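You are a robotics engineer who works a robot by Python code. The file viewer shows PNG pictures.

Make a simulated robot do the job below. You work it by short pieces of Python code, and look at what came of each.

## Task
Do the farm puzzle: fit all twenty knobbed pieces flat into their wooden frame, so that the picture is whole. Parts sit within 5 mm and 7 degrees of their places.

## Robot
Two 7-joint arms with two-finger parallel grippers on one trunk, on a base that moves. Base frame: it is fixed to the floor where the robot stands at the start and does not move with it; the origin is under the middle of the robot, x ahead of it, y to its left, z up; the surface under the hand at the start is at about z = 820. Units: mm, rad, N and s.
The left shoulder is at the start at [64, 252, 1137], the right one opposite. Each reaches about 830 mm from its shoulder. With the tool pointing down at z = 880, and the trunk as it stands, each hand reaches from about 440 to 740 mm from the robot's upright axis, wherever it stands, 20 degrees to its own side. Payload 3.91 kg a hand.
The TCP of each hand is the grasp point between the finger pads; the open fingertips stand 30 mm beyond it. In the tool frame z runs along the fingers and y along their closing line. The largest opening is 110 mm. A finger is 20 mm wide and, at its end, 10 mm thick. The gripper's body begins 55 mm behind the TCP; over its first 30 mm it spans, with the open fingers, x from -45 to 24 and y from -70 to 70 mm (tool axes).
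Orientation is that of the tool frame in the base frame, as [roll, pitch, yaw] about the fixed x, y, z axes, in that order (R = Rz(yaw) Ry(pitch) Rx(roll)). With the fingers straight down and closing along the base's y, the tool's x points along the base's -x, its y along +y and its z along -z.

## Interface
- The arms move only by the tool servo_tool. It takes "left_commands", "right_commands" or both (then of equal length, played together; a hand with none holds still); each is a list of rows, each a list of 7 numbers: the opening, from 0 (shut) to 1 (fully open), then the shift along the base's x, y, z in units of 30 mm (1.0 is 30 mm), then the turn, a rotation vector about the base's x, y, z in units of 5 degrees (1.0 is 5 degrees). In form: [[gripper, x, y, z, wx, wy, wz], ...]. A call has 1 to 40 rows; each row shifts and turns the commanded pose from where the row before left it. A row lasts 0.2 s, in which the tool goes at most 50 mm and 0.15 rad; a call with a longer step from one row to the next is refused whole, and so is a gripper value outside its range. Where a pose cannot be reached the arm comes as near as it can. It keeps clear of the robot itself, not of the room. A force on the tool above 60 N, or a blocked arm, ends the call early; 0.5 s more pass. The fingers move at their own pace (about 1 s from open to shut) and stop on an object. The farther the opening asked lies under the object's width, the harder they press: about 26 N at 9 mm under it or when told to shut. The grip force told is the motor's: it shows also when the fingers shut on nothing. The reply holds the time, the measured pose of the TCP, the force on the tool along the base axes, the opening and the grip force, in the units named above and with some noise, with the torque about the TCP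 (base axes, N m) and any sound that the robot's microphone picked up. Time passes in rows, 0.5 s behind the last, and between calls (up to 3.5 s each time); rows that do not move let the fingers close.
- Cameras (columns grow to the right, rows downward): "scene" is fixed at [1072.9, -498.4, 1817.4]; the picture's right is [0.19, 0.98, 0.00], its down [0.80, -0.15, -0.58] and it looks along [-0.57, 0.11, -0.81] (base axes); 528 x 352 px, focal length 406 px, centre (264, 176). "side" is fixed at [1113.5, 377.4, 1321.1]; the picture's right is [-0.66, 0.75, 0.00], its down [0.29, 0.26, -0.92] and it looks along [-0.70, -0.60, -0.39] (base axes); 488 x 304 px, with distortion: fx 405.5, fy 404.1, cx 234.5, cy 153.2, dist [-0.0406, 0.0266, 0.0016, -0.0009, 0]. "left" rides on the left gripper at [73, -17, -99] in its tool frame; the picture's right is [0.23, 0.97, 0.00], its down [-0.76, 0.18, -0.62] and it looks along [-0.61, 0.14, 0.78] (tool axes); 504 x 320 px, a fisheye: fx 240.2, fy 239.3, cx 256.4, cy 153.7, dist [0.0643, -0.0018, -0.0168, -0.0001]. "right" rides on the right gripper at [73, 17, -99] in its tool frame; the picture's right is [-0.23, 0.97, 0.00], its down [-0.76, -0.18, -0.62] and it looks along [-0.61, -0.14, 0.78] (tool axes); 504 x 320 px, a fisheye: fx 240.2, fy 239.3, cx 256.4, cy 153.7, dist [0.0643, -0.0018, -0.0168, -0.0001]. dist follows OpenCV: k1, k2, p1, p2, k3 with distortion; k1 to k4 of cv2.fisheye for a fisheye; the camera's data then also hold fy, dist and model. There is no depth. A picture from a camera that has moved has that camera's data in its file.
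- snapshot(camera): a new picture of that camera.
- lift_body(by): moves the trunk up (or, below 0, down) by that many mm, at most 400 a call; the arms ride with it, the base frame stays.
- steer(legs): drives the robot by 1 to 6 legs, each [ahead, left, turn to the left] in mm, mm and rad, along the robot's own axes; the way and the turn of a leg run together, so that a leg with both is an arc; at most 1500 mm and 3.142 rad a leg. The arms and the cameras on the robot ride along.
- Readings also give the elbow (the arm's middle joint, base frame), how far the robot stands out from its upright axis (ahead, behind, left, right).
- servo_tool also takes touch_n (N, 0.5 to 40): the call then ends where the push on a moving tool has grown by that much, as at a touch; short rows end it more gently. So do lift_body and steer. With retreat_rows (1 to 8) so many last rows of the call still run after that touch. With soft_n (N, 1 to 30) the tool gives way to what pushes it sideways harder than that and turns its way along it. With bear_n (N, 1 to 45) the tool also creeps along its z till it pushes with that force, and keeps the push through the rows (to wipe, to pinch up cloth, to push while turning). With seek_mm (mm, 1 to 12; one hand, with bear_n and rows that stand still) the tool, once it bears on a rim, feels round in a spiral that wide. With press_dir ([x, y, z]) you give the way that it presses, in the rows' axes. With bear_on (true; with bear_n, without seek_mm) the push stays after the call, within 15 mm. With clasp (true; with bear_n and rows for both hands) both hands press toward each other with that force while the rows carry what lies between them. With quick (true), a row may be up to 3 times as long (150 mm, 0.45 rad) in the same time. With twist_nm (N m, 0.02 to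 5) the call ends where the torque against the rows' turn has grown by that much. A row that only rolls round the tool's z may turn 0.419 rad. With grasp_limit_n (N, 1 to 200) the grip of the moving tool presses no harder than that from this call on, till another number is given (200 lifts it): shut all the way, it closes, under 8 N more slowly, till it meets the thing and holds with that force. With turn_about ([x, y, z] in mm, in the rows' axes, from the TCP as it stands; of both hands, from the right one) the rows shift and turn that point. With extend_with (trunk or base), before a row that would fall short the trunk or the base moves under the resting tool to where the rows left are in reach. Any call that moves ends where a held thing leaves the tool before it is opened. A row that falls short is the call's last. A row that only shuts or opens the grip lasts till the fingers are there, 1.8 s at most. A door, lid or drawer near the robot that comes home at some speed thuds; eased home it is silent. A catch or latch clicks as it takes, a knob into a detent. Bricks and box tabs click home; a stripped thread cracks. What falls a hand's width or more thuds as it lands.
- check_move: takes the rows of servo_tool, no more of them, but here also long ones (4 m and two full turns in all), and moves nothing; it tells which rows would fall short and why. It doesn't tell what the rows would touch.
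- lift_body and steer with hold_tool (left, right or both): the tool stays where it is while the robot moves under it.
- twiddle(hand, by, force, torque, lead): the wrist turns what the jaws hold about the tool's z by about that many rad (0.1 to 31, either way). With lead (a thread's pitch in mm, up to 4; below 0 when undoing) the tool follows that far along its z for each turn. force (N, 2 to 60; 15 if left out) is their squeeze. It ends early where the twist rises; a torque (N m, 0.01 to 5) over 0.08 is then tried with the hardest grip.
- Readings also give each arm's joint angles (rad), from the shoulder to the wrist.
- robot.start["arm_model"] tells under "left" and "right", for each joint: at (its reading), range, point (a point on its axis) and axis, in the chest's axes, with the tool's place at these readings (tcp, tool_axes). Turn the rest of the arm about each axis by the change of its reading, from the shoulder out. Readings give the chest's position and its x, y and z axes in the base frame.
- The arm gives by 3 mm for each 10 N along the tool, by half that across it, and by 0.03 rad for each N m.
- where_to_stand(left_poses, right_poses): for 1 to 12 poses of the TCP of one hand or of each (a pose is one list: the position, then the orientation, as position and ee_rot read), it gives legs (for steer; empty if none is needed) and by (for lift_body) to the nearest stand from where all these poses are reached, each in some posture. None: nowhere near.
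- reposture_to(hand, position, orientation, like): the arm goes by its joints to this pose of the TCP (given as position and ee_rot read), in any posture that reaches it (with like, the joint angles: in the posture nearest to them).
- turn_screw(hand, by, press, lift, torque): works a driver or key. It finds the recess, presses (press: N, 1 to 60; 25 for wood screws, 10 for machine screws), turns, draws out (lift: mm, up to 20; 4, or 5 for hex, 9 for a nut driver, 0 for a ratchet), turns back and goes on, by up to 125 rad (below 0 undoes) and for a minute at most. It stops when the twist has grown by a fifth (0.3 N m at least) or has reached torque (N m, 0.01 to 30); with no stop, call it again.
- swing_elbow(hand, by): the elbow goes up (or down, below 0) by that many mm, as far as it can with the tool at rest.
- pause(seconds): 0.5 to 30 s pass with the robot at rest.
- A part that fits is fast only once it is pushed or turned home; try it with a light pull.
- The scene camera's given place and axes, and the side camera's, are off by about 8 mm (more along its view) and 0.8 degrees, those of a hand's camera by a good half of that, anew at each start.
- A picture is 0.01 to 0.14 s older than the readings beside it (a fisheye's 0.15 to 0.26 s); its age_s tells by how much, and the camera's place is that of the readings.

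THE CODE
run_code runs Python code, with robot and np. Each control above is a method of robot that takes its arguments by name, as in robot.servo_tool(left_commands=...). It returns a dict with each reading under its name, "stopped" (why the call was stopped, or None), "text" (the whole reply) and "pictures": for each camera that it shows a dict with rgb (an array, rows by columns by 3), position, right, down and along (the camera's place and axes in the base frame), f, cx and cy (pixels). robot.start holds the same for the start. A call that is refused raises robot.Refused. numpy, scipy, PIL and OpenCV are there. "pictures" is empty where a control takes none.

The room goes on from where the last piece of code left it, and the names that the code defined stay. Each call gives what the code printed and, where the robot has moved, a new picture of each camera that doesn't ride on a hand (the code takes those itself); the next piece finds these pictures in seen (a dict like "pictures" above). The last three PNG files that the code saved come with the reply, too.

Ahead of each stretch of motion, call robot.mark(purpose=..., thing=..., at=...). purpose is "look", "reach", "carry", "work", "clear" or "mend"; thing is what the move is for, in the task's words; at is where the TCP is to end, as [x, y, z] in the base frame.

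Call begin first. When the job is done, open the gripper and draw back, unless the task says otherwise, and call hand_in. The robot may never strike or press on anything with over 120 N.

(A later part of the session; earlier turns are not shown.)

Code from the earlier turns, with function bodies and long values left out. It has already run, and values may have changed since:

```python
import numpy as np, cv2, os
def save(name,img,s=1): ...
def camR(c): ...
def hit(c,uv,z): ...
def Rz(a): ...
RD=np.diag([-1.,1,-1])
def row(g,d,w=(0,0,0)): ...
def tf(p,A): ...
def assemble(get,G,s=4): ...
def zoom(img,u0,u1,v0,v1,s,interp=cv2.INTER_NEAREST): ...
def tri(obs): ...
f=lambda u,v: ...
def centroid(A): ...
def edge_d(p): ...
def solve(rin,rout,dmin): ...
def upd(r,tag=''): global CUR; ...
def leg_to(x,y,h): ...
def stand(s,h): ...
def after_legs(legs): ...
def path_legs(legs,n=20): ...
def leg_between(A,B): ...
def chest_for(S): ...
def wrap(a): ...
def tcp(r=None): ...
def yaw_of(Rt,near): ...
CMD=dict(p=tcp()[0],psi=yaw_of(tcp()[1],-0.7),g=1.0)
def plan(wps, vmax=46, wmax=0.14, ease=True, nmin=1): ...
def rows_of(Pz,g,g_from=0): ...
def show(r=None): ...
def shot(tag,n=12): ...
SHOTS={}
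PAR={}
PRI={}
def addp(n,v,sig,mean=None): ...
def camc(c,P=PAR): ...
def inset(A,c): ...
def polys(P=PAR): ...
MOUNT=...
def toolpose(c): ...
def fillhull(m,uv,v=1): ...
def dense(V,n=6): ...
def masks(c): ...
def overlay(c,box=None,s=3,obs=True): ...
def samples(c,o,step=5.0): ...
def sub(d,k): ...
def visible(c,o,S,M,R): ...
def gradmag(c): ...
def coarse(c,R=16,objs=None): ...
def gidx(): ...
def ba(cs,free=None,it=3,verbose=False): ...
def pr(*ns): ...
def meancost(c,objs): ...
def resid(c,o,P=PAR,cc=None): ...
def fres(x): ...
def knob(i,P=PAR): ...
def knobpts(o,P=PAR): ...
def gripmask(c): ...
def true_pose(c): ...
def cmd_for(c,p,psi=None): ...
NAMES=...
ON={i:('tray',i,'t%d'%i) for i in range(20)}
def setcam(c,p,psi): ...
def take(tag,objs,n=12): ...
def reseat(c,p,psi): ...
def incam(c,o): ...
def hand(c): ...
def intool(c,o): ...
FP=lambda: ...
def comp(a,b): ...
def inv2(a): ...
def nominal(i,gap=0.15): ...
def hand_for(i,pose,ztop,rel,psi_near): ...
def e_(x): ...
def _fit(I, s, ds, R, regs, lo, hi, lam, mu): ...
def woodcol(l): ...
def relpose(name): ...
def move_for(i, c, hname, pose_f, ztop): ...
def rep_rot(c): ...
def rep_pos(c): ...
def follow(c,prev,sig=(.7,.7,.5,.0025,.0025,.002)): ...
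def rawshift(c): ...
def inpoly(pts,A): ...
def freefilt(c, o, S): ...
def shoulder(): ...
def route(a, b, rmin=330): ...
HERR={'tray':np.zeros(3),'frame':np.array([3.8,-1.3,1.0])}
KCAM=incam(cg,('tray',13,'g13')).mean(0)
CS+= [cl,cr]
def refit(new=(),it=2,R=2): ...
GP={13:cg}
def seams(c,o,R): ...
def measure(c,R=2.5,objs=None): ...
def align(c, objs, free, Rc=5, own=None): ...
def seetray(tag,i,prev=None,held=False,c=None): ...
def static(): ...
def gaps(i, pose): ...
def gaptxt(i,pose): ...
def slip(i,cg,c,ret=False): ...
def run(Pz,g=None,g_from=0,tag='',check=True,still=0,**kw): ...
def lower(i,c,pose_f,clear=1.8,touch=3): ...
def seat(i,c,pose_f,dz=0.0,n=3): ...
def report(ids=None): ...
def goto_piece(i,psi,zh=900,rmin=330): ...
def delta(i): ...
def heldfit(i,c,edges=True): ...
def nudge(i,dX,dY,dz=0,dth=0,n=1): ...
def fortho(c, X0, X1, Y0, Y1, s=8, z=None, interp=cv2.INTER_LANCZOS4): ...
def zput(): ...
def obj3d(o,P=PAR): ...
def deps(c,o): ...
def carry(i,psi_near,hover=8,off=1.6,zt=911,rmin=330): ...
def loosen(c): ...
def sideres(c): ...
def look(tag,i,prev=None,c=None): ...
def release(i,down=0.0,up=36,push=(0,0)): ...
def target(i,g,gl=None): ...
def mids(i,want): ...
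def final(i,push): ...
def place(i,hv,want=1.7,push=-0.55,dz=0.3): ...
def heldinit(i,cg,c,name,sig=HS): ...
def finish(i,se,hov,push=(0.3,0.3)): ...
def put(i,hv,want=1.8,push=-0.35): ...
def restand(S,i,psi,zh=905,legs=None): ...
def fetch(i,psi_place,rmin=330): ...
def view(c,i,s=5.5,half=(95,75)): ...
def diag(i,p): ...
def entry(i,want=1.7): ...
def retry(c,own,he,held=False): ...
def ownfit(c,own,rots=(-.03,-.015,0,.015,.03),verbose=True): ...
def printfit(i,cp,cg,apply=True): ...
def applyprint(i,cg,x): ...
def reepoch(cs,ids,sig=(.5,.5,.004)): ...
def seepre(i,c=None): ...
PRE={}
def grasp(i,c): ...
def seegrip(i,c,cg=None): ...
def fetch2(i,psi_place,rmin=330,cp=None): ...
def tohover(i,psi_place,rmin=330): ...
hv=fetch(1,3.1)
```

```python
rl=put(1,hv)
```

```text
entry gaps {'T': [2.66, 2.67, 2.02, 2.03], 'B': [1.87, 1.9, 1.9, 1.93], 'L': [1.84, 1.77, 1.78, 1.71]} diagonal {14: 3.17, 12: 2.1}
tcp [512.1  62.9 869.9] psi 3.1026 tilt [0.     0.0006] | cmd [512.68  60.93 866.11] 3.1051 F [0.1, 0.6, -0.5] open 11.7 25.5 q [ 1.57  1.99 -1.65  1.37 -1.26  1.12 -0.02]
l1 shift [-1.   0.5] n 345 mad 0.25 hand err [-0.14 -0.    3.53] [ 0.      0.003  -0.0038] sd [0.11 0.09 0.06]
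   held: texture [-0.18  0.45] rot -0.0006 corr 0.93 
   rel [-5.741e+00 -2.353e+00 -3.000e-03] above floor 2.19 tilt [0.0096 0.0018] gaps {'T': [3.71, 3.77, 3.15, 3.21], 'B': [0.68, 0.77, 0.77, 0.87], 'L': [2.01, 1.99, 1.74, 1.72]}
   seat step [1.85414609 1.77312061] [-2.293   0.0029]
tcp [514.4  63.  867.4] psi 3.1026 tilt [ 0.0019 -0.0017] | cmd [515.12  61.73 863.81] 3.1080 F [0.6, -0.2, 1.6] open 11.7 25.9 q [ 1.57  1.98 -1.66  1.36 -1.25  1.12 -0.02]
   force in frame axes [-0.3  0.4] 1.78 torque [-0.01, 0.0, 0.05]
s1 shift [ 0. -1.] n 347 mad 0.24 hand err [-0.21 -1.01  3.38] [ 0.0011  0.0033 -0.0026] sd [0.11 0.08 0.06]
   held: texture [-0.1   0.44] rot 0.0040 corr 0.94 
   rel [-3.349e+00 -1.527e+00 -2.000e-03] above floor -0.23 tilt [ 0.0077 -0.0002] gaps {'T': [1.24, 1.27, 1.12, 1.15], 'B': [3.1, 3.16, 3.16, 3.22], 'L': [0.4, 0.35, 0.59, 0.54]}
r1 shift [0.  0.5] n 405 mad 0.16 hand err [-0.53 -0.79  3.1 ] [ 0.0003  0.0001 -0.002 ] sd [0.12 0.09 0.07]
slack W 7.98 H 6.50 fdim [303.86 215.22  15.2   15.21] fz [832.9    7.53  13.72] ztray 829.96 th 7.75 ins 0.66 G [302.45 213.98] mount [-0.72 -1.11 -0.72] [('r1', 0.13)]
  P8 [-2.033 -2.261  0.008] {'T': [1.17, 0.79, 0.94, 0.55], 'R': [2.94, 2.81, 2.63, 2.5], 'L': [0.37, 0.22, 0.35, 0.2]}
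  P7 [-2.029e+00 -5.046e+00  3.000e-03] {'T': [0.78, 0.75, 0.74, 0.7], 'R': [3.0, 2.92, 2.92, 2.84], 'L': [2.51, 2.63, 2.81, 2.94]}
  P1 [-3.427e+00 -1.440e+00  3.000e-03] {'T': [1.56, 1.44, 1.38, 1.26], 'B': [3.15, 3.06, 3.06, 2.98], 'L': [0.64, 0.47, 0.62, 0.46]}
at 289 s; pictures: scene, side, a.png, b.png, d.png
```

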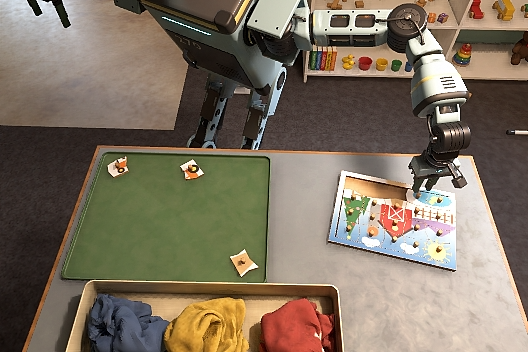

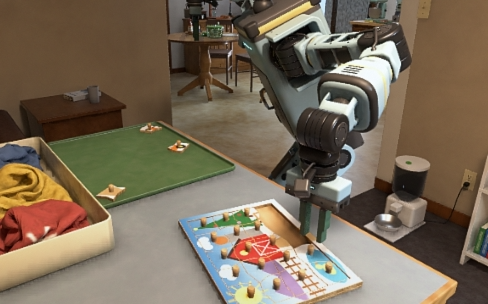

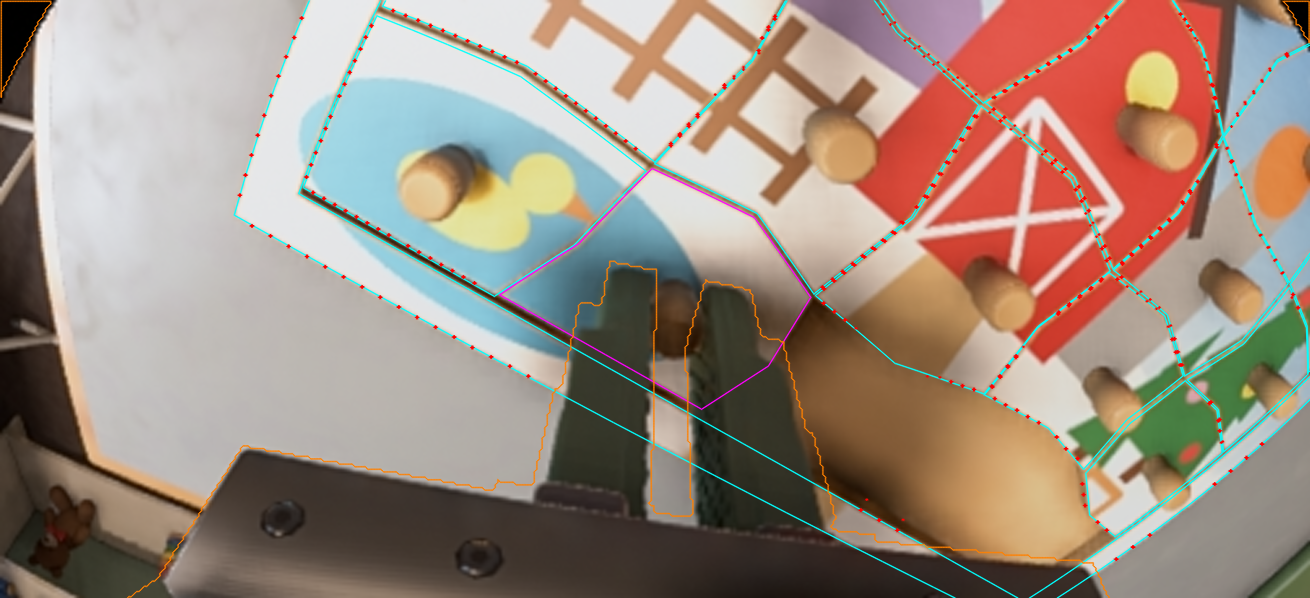

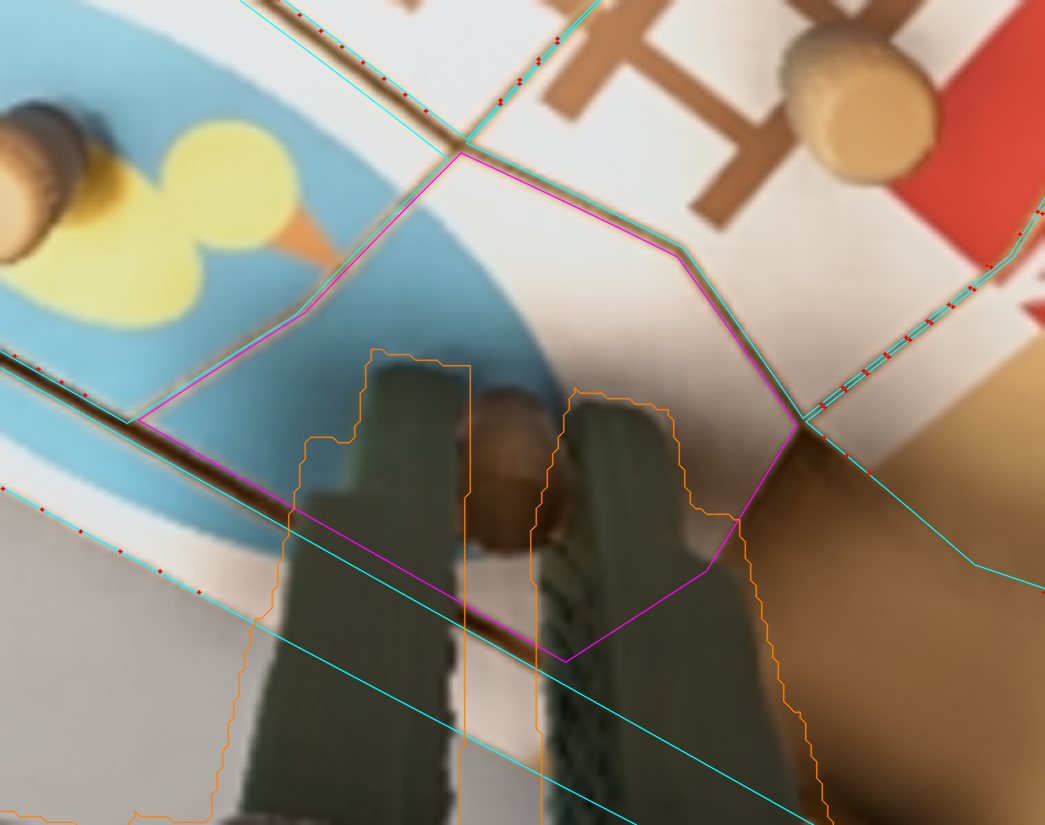

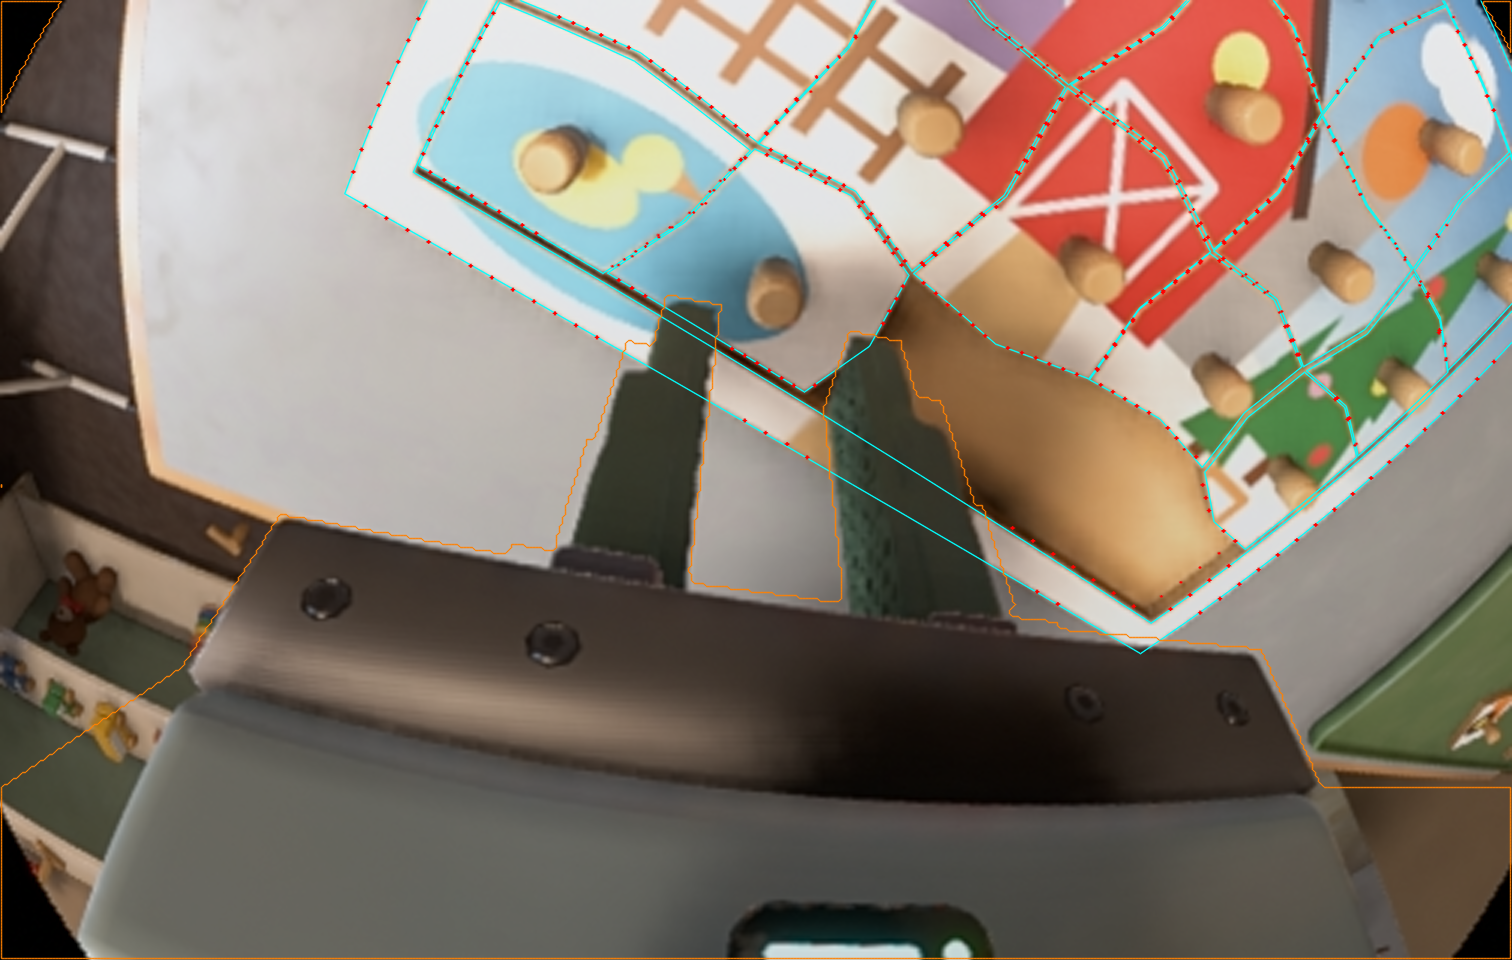

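```python
sc_=seen['scene']; sd_=seen['side']
def rayof(c,uv):
    uv=np.array(uv,float)
    if 'dist' in c and c.get('dist') is not None:
        K=np.array([[c['f'],0,c['cx']],[0,c.get('fy',c['f']),c['cy']],[0,0,1]]); x=cv2.undistortPoints(uv.reshape(1,1,2),K,np.array(c['dist'],float)).ravel()
    else: x=(uv-[c['cx'],c['cy']])/c['f']
    d=x[0]*np.array(c['right'])+x[1]*np.array(c['down'])+np.array(c['along']); return np.array(c['position'],float),d/np.linalg.norm(d)
def tri_(a,b):
    A=sum(np.eye(3)-np.outer(d,d) for p,d in (a,b)); B=sum((np.eye(3)-np.outer(d,d))@p for p,d in (a,b)); X=np.linalg.solve(A,B); return X,[round(float(np.linalg.norm(np.cross(X-p,d))),1) for p,d in (a,b)]
X,e=tri_(rayof(sc_,(336,288)),rayof(sd_,(110,215))); print(X,e)
for uv in ((92,280),(200,282),(250,283),(330,285)):
    p,d=rayof(sc_,uv); print(uv,(p+d*(X[2]-p[2])/d[2]).round())
p,d=rayof(sc_,(243,262)); print('piece 19',(p+d*(838-p[2])/d[2]).round())
from PIL import Image
A=np.asarray(sc_['rgb'])[220:352,180:380]; B=np.asarray(sd_['rgb'])[130:300,0:200]
save('c.png',np.vstack([cv2.resize(A,None,fx=5,fy=5,interpolation=cv2.INTER_CUBIC),cv2.resize(B,None,fx=5,fy=5,interpolation=cv2.INTER_CUBIC)]))
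```

```text
[ 760.50996939 -265.47515052  892.88171847] [7.6, 7.6]
(92, 280) [ 640. -830.  893.]
(200, 282) [ 693. -579.  893.]
(250, 283) [ 718. -464.  893.]
(330, 285) [ 759. -280.  893.]
piece 19 [ 638. -470.  838.]
at 289 s; pictures: c.png
```

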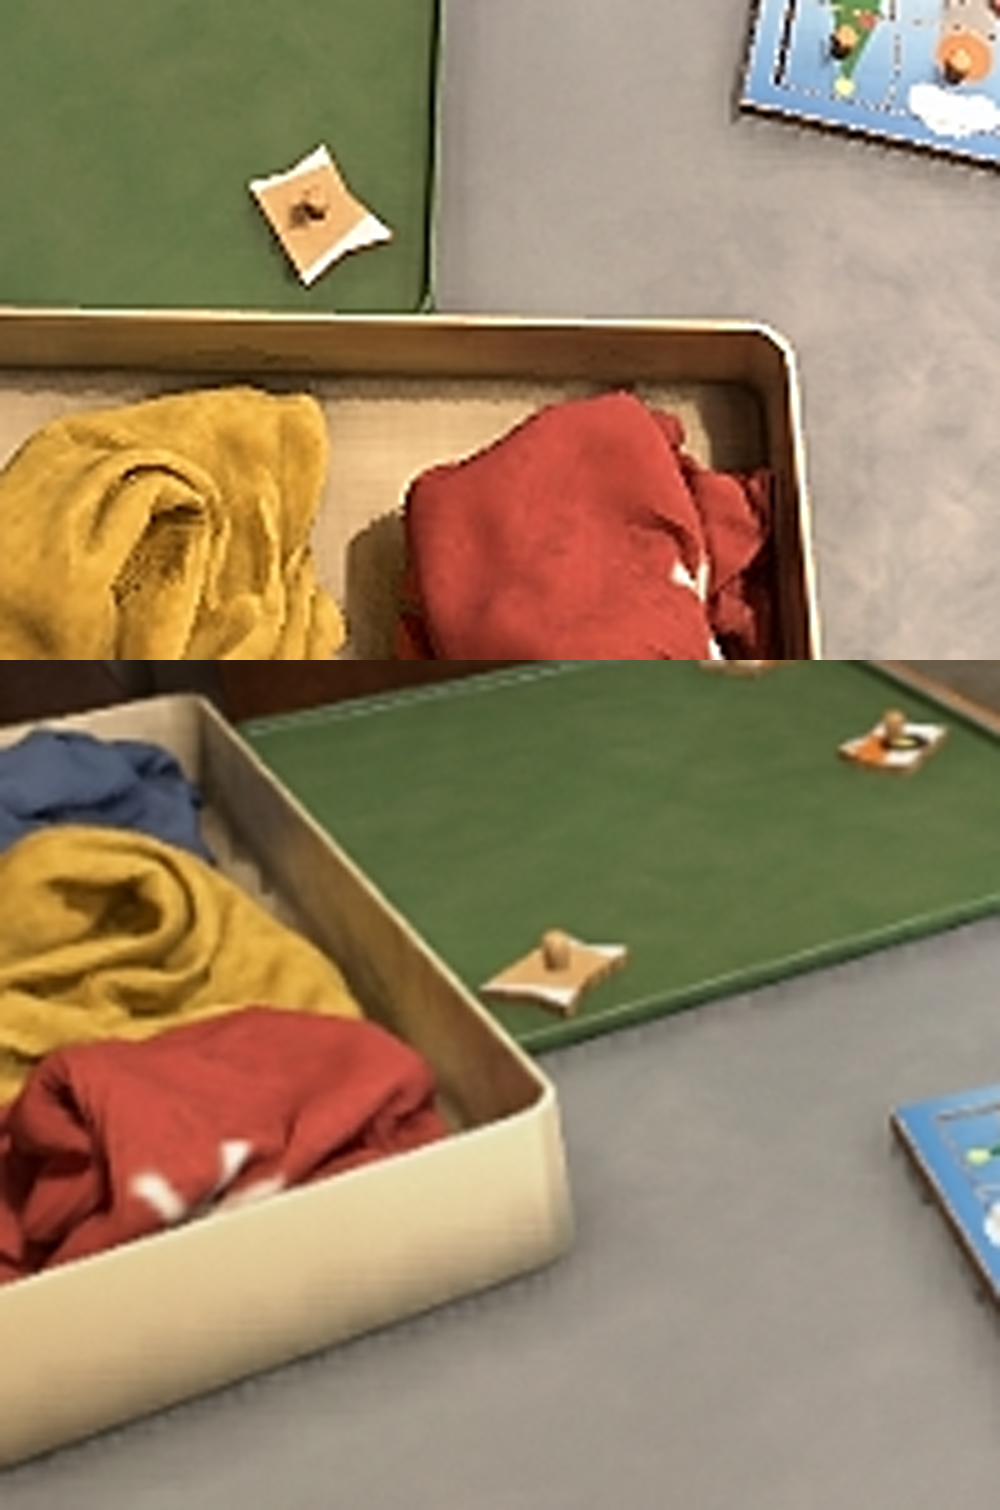

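```python
HERR['tray']=np.array([3.0,-0.3,2.6]); HERR['frame']=np.array([-0.8,-4.0,2.5])
goto_piece(19,2.55-delta(19)); cp=seepre(19)
```

```text
16 rows to [ 621.71 -463.39  897.4     4.91]
tcp [ 622.5 -462.7  901.8] psi 4.9086 tilt [-0.0022 -0.0025] | cmd [ 621.71 -463.39  897.4 ] 4.9108 F [0.2, -0.3, -0.3] open 31.7 0.1 q [ 1.68  0.88 -1.1   1.18 -1.85  1.66  2.72]
pre19 shift [1. 2.] scores [np.float64(13.1), np.float64(13.1), np.float64(13.1), np.float64(13.0), np.float64(13.0)] n 36 mad 0.06 own n 36 mad 0.06 hand err [4.1  2.37 3.15] [-0.0001 -0.0017 -0.0028]
slack W 7.98 H 6.51 fdim [303.86 215.22  15.2   15.21] fz [832.9    7.53  13.72] ztray 829.97 th 7.75 ins 0.66 G [302.45 213.98] mount [-0.72 -1.1  -0.72] [('pre19', 0.07)]
at 292 s; pictures: scene, side, c.png
```

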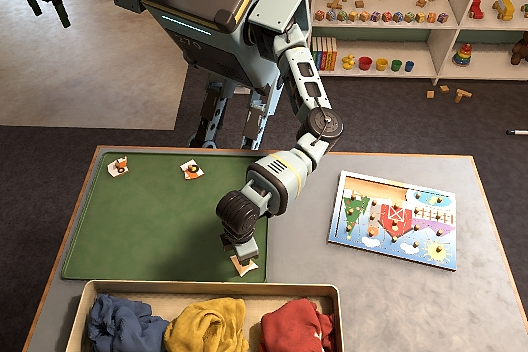

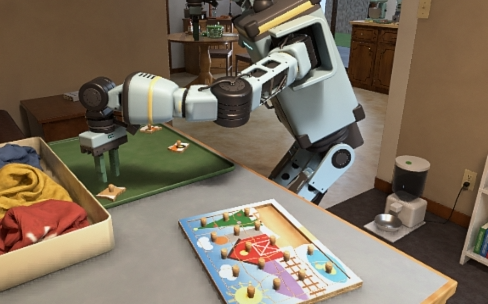

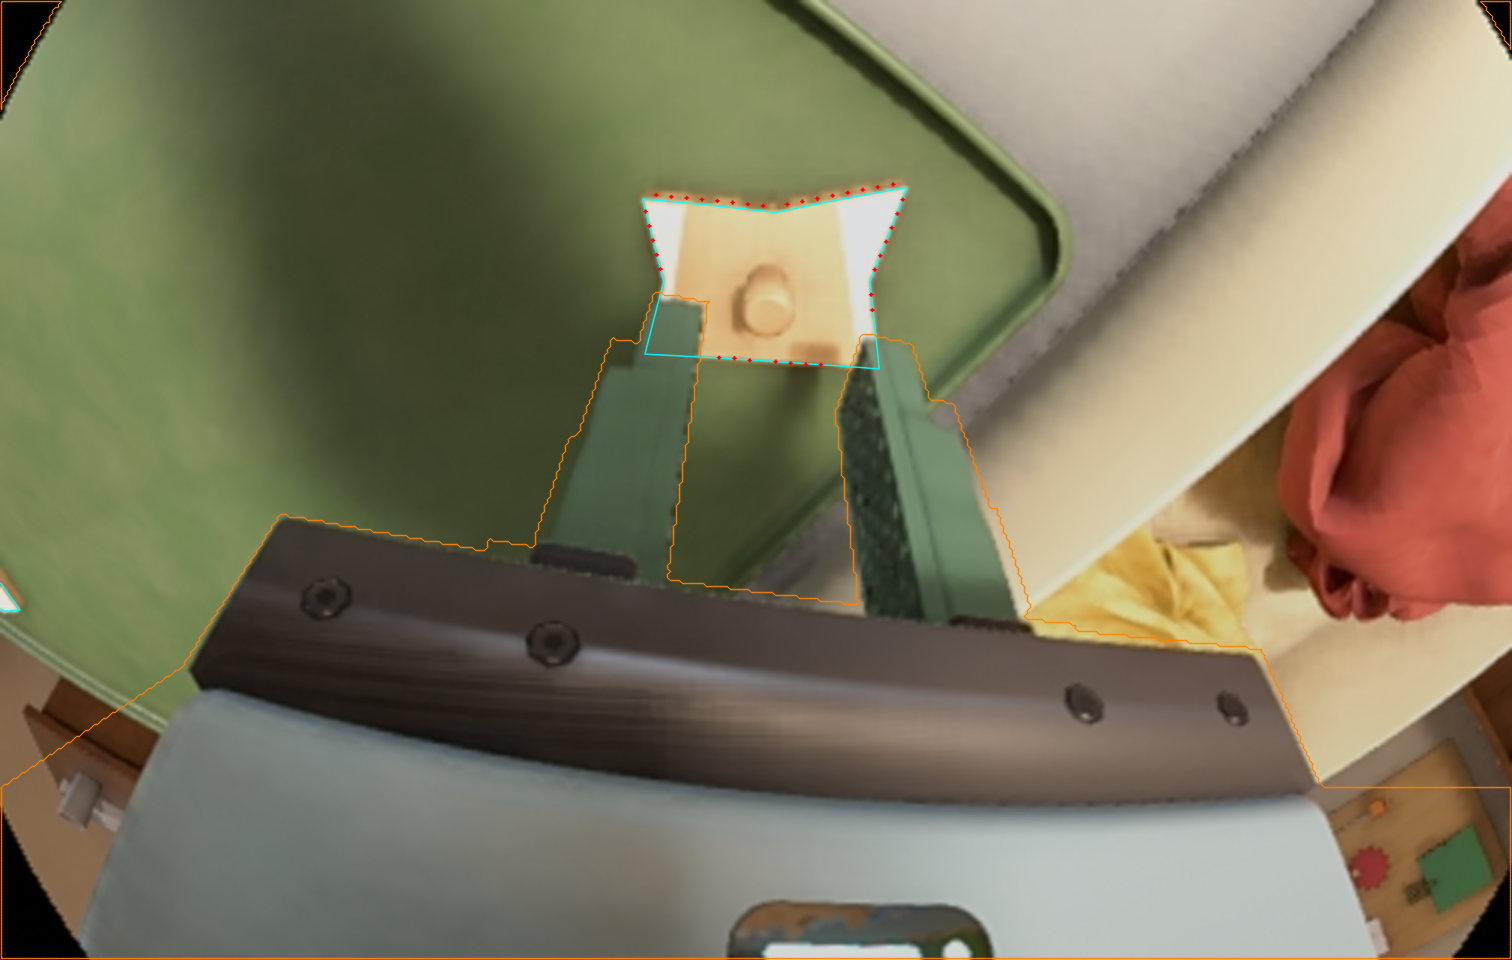

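```python
cc=camc(cp); b=hit(cc,np.array([[1250,140],[1050,345]])/3,824.); u=(b[1]-b[0])[:2]; nrm=np.array([-u[1],u[0]])/np.linalg.norm(u)
r0=hit(cc,np.array([[1400,292],[1200,464]])/3,824.); o=cc['position']; t=((b[0]-o)[:2]@nrm)/((r0-o)[:,:2]@nrm); rim=o+(r0-o)*t[:,None]
print('wall from knob',abs((b[0][:2]-tf(PAR['t19'],knob(19)))@nrm).round(),'rim z',rim[:,2].round())
assert rim[:,2].max()<912
hv=fetch2(19,2.55,cp=cp)
```

```text
wall from knob 79.0 rim z [897. 895.]
correction [ -1.31  -1.83 -37.73]
tcp [ 621.3 -463.3  862.6] psi 4.9096 tilt [-0.0022 -0.0025] | cmd [ 620.39 -465.23  859.67] 4.9108 F [0.7, 0.1, 1.3] open 11.6 25.6 q [ 1.64  0.87 -1.14  1.16 -1.85  1.57  2.72]
print fit 3477 [ 0.207 -0.761  0.002] dz -0.10 corr 0.96
print fit 3339 [ 0.005 -0.002  0.001] dz -0.01 corr 0.96
g19 edges n 59 mad 0.14 mean -0.06 hand err [3.92 3.17 2.78] knob off [-0.72  0.07 -0.39]
   entry gaps {'T': [2.05, 2.08, 2.48, 2.51], 'B': [2.44, 2.42, 2.42, 2.39], 'L': [2.0, 2.04, 1.69, 1.73]} diagonal {4: 3.16, 8: 2.33}
24 rows to [489.77   9.17 878.79   2.55]
tcp [489.5  11.8 880.7] psi 2.5496 tilt [-0.0008  0.006 ] | cmd [489.77   9.17 878.79] 2.5496 F [-0.3, 0.1, -0.6] open 11.6 26.2 q [ 1.51  2.06 -1.57  1.63 -1.34  1.1  -0.36]
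h19 shift [0. 1.] n 336 mad 0.14 hand err [-1.04 -2.56  2.28] [-0.0014 -0.0005 -0.0048] sd [0.1  0.1  0.05]
   held: texture [-0.29 -0.02] rot 0.0058 corr 0.94 (edges would give [ 0.141 -0.079 -0.004] n 49 mad 0.19)
   rel [-5.543e+00 -2.239e+00  2.000e-03] above floor 14.94 tilt [ 0.0022 -0.0004] gaps {'T': [3.58, 3.58, 3.54, 3.54], 'B': [1.02, 0.97, 0.97, 0.91], 'L': [1.3, 1.32, 0.28, 0.3]}
at 299 s; pictures: scene, side, c.png, a.png, b.png
```

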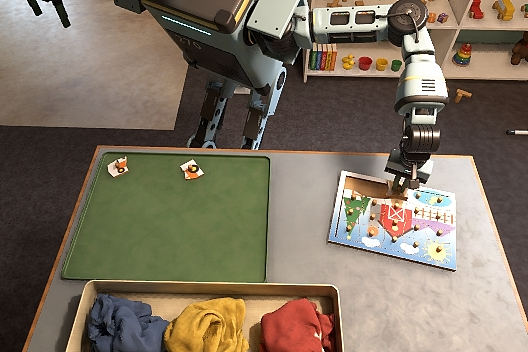

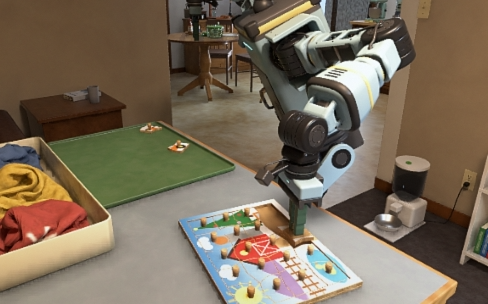

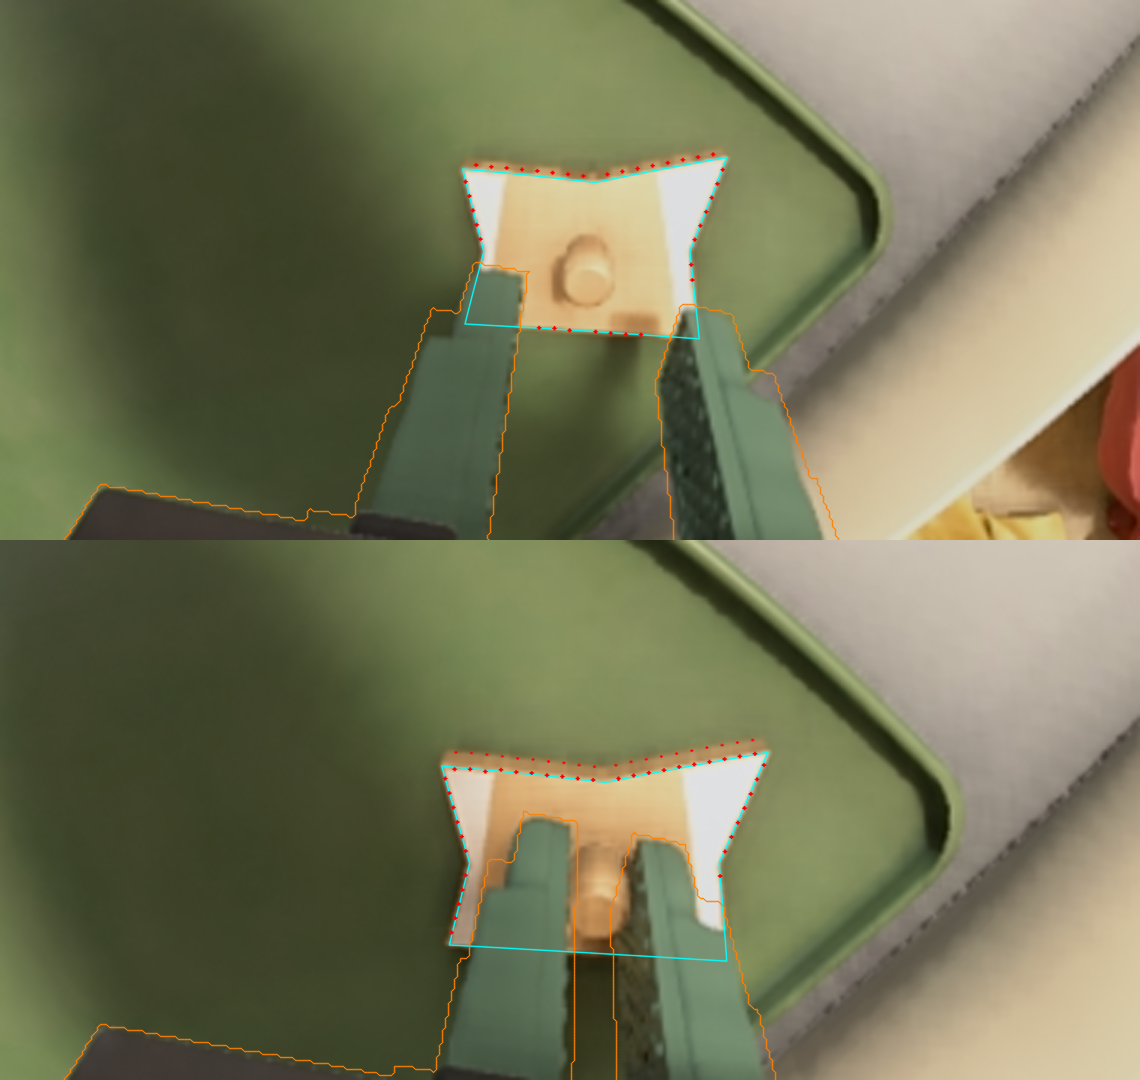

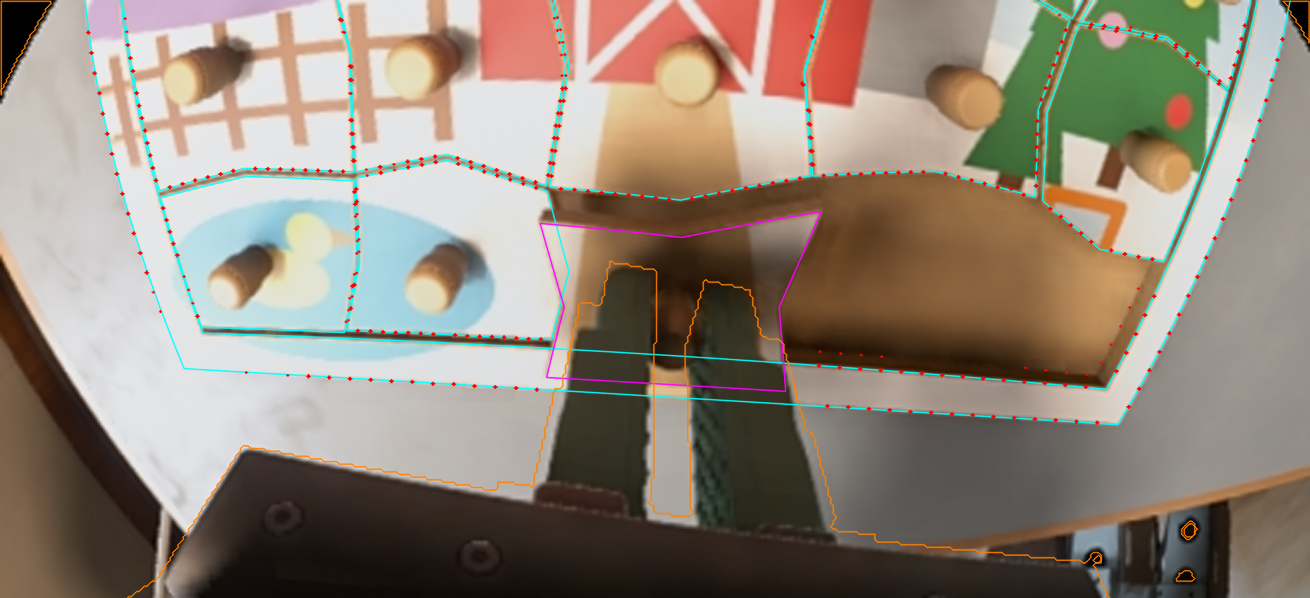

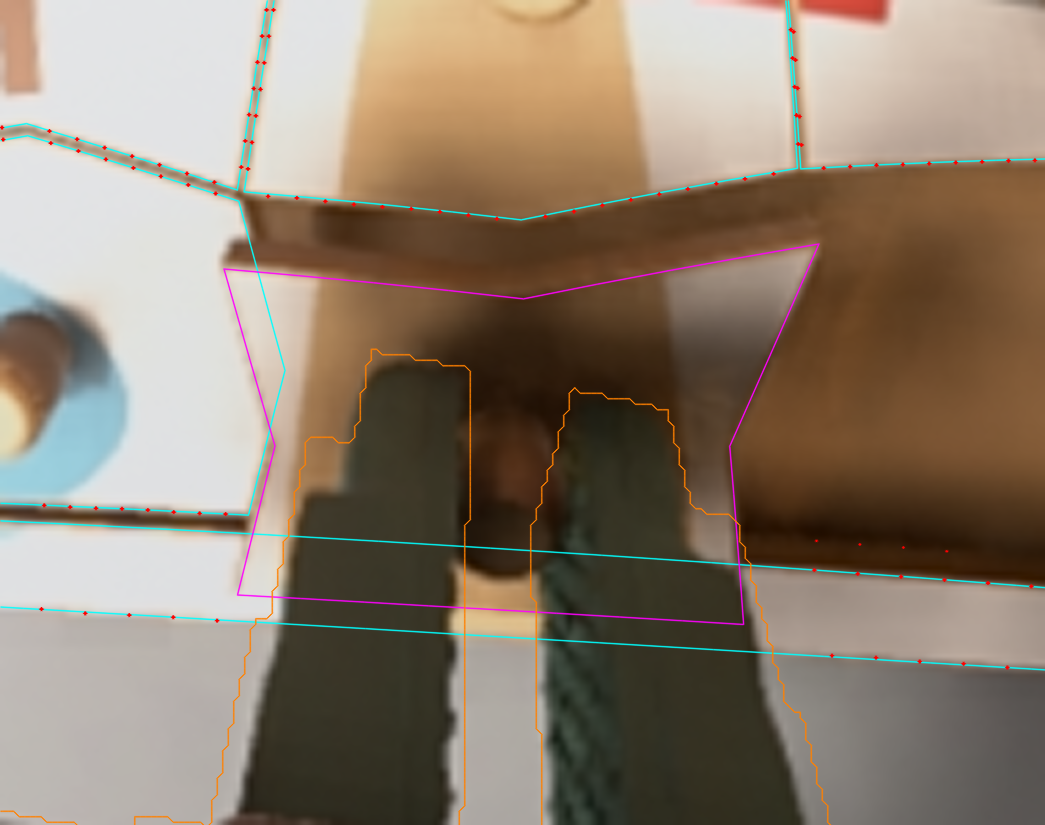

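```python
rl=put(19,hv)
```

```text
entry gaps {'T': [2.05, 2.08, 2.48, 2.51], 'B': [2.44, 2.42, 2.42, 2.39], 'L': [2.0, 2.04, 1.69, 1.73]} diagonal {4: 3.16, 8: 2.33}
tcp [490.6  10.3 868.6] psi 2.5486 tilt [-0.0025 -0.0002] | cmd [490.61   7.56 866.05] 2.5487 F [0.0, 0.2, 0.5] open 11.6 26.2 q [ 1.54  2.05 -1.61  1.62 -1.34  1.09 -0.36]
l19 shift [-0.5  0.5] n 337 mad 0.14 hand err [-0.93 -1.73  3.1 ] [ 0.0011 -0.0001 -0.0024] sd [0.09 0.09 0.05]
   held: texture [-0.29  0.02] rot 0.0051 corr 0.94 
   rel [-4.364e+00 -2.690e+00 -3.000e-03] above floor 3.02 tilt [-0.0025  0.0019] gaps {'T': [2.24, 2.39, 2.57, 2.72], 'B': [2.05, 2.14, 2.14, 2.22], 'L': [1.32, 1.45, 1.0, 1.13]}
   seat step [0.53969479 1.55384154] [-3.1159e+00  1.9000e-03]
tcp [490.4   9.3 865.2] psi 2.5486 tilt [-0.0025 -0.0002] | cmd [491.77   8.73 862.94] 2.5505 F [-0.7, -0.4, 0.6] open 11.6 25.9 q [ 1.54  2.04 -1.62  1.61 -1.34  1.08 -0.36]
   force in frame axes [-0.3 -0.5] 0.72 torque [0.03, -0.01, 0.03]
s19 shift [-0.5 -1.5] n 333 mad 0.14 hand err [-1.55 -3.12  2.59] [-0.0013  0.0004 -0.0029] sd [0.09 0.09 0.05]
   held: texture [-0.12 -0.01] rot 0.0033 corr 0.94 
   rel [-3.574e+00 -2.585e+00 -2.000e-03] above floor -0.61 tilt [-0.0026  0.0001] gaps {'T': [1.47, 1.6, 1.78, 1.92], 'B': [2.85, 2.93, 2.93, 3.0], 'L': [1.04, 1.16, 1.08, 1.2]}
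Traceback (most recent call last):
  File "code94", line 1, in <module>
    rl=put(19,hv)
  File "code57", line 18, in put
    assert se['tag'][0]=='s' and PAR[se['tag']][3]-zput()<2.2 and (r==3 or G_['T'].min()<1.0) and (c_==4 or G_['L'].min()<1.0),'check the seat'
           ^^^^^^^^^^^^^^^^^^^^^^^^^^^^^^^^^^^^^^^^^^^^^^^^^^^^^^^^^^^^^^^^^^^^^^^^^^^^^^^^^^^^^^^^^^^^^^^^^^^^^^^^^^^^^^^^^^^
AssertionError: check the seat
at 302 s; pictures: scene, side, a.png, b.png
```

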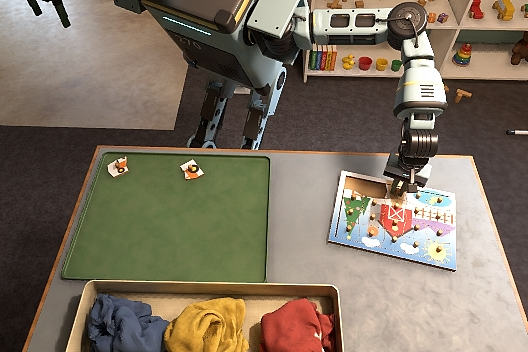

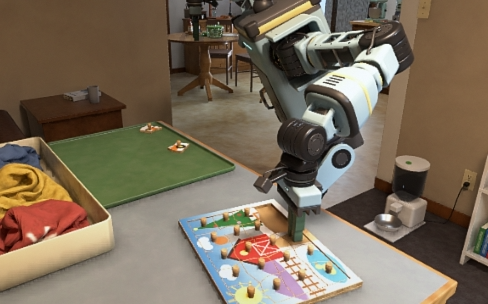

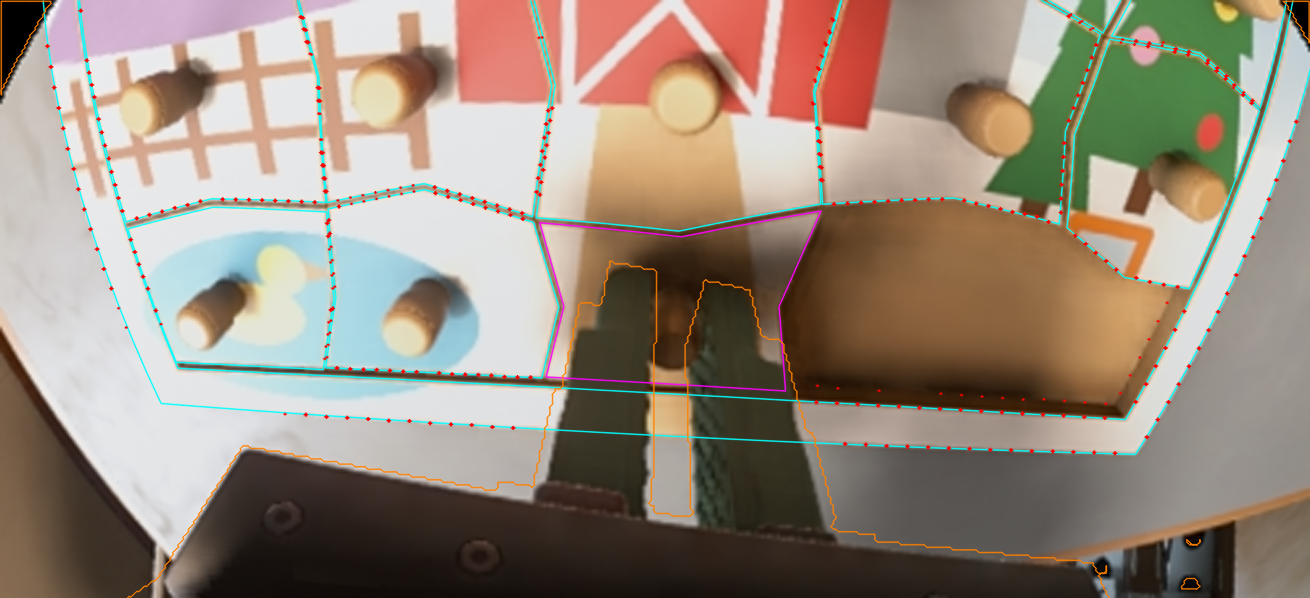

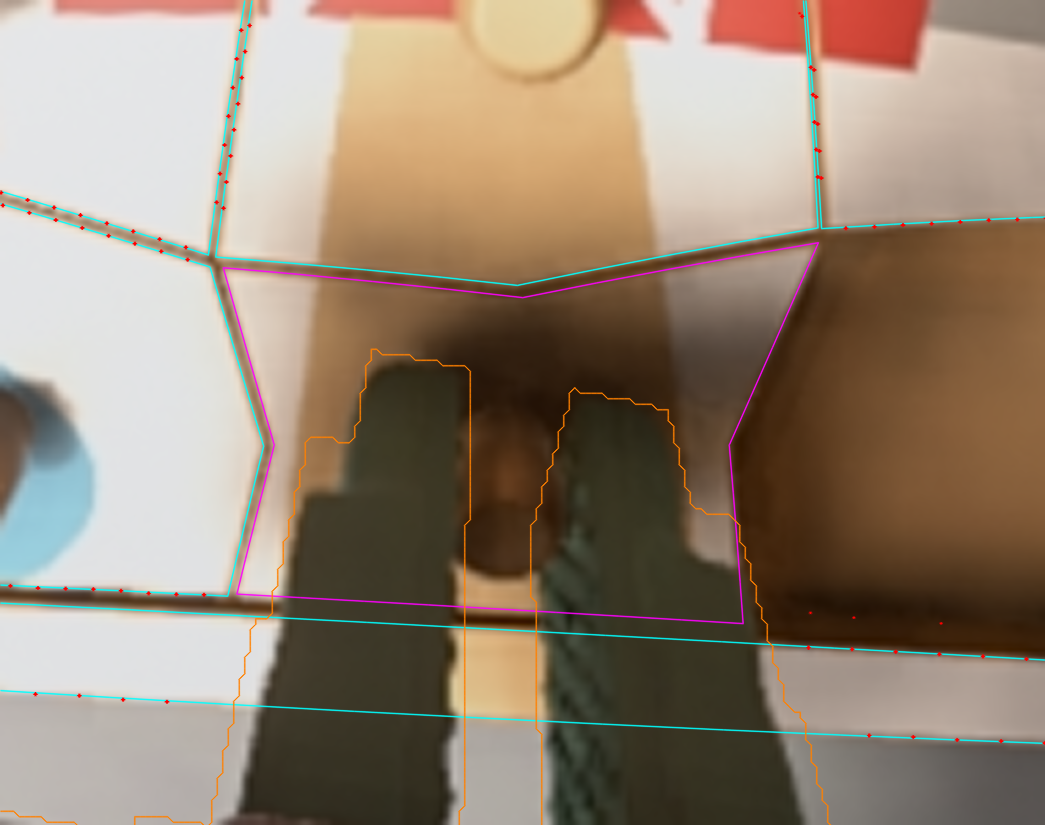

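```python
se=SHOTS['s19']; assert 'ob' in se
rl=finish(19,se,hv,push=(0,0.25)); save('d.png',overlay(rl))
```

```text
r19 shift [0.5 0. ] n 327 mad 0.14 hand err [-0.71 -2.51  3.24] [-0.0003 -0.0001 -0.0036] sd [0.13 0.12 0.06]
slack W 8.03 H 6.53 fdim [303.93 215.25  15.19  15.18] fz [832.92   7.55  13.97] ztray 829.98 th 7.75 ins 0.66 G [302.51 214.01] mount [-0.72 -1.1  -0.72] [('r19', 0.13)]
  P7 [-2.154e+00 -5.134e+00  5.000e-03] {'T': [0.91, 0.81, 0.81, 0.7], 'R': [3.02, 2.87, 2.87, 2.73], 'L': [2.54, 2.65, 2.91, 3.02]}
  P1 [-3.479e+00 -1.435e+00  1.000e-03] {'T': [1.57, 1.5, 1.43, 1.36], 'R': [1.13, 1.05, 1.04, 0.97], 'B': [3.08, 3.05, 3.05, 3.02], 'L': [0.61, 0.48, 0.63, 0.51]}
  P19 [-3.468e+00 -2.489e+00 -2.000e-03] {'T': [1.25, 1.4, 1.53, 1.69], 'B': [2.99, 3.06, 3.06, 3.13], 'L': [0.97, 1.04, 1.05, 1.13]}
at 304 s; pictures: scene, side, d.png
```

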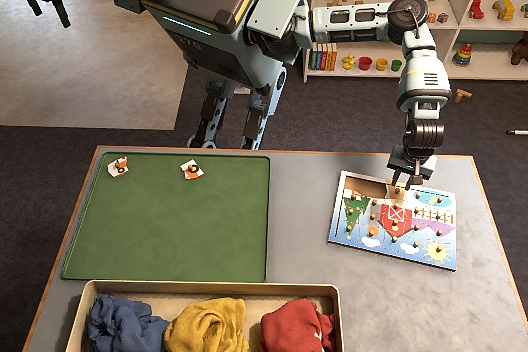

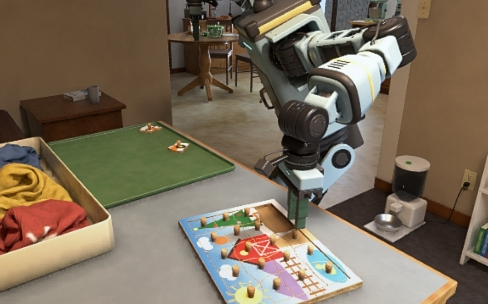

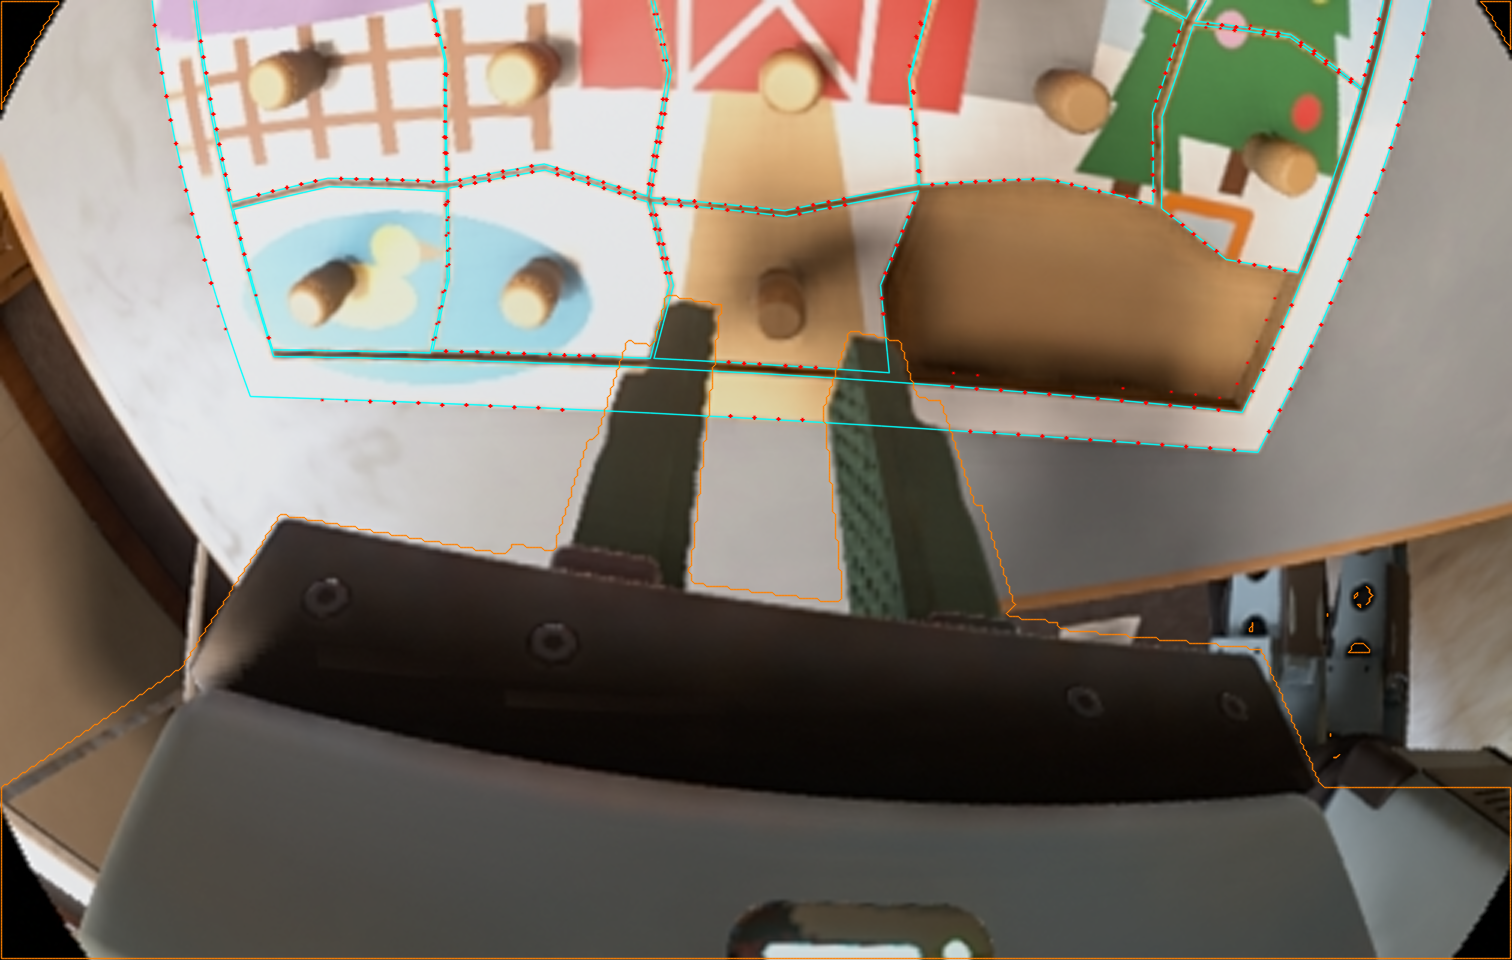

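```python
HERR['tray']=np.array([0.8,-1.0,1.2]); HERR['frame']=np.array([-0.3,-1.2,3.2])
hv=fetch(0,2.75)
```

```text
20 rows to [ 2.4412e+02 -7.9265e+02  8.9880e+02  4.2000e-01]
tcp [ 242.6 -789.8  899.6] psi 0.4186 tilt [-0.0033  0.0025] | cmd [ 244.12 -792.65  898.8 ] 0.4188 F [0.1, 0.2, 0.2] open 31.8 0.0 q [ 1.81  0.02 -1.38  1.27 -1.84  1.67 -0.79]
pre0 shift [ 0.5 -1. ] scores [np.float64(12.1), np.float64(12.1), np.float64(12.1), np.float64(12.0), np.float64(12.0)] n 49 mad 0.16 own n 42 mad 0.20 hand err [ 0.83 -1.95  1.48] [ 0.0002 -0.0026 -0.0031]
slack W 8.03 H 6.54 fdim [303.93 215.25  15.19  15.18] fz [832.92   7.55  13.99] ztray 829.98 th 7.75 ins 0.66 G [302.5 214. ] mount [-0.73 -1.11 -0.72] [('pre0', 0.15)]
correction [ -0.81   0.44 -37.51]
tcp [ 243.2 -791.7  863.6] psi 0.4206 tilt [-0.0032  0.0047] | cmd [ 243.31 -792.2   861.29] 0.4188 F [-0.1, -0.1, -0.6] open 11.6 26.0 q [ 1.76  0.01 -1.42  1.23 -1.88  1.61 -0.81]
print fit 5183 [-0.86   1.658 -0.003] dz -0.84 corr 0.97
print fit 5198 [ 0.017  0.028 -0.002] dz -0.04 corr 0.97
g0 edges n 52 mad 0.17 mean -0.22 hand err [ 1.77 -3.69  1.92] knob off [0.17 1.88 0.4 ]
   entry gaps {'T': [2.16, 2.45, 2.01, 2.3], 'B': [2.37, 2.37, 2.37, 2.36], 'L': [1.78, 1.71, 2.01, 1.94]} diagonal {12: 2.96, 7: 2.02}
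24 rows to [467.92 -45.97 878.83   2.75]
tcp [467.4 -44.8 881.4] psi 2.7436 tilt [-0.0032  0.0052] | cmd [467.92 -45.97 878.83] 2.7496 F [-0.8, 0.5, 0.2] open 11.6 25.5 q [ 1.47  2.09 -1.52  1.84 -1.41  1.08  0.04]
h0 shift [ 0.5 -1. ] n 342 mad 0.12 hand err [-0.34 -2.07  2.62] [-0.0008 -0.0007 -0.0025] sd [0.1  0.1  0.05]
   held: texture [0.73 1.84] rot 0.0049 corr 0.94 (edges would give [ 0.164 -0.376 -0.003] n 47 mad 0.25)
   rel [-4.491 -3.015 -0.005] above floor 14.56 tilt [0.01   0.0015] gaps {'T': [2.12, 2.6, 2.44, 2.9], 'B': [1.92, 2.05, 2.05, 2.18], 'L': [0.28, 0.36, 0.71, 0.79]}
at 316 s; pictures: scene, side, c.png, a.png, b.png
```

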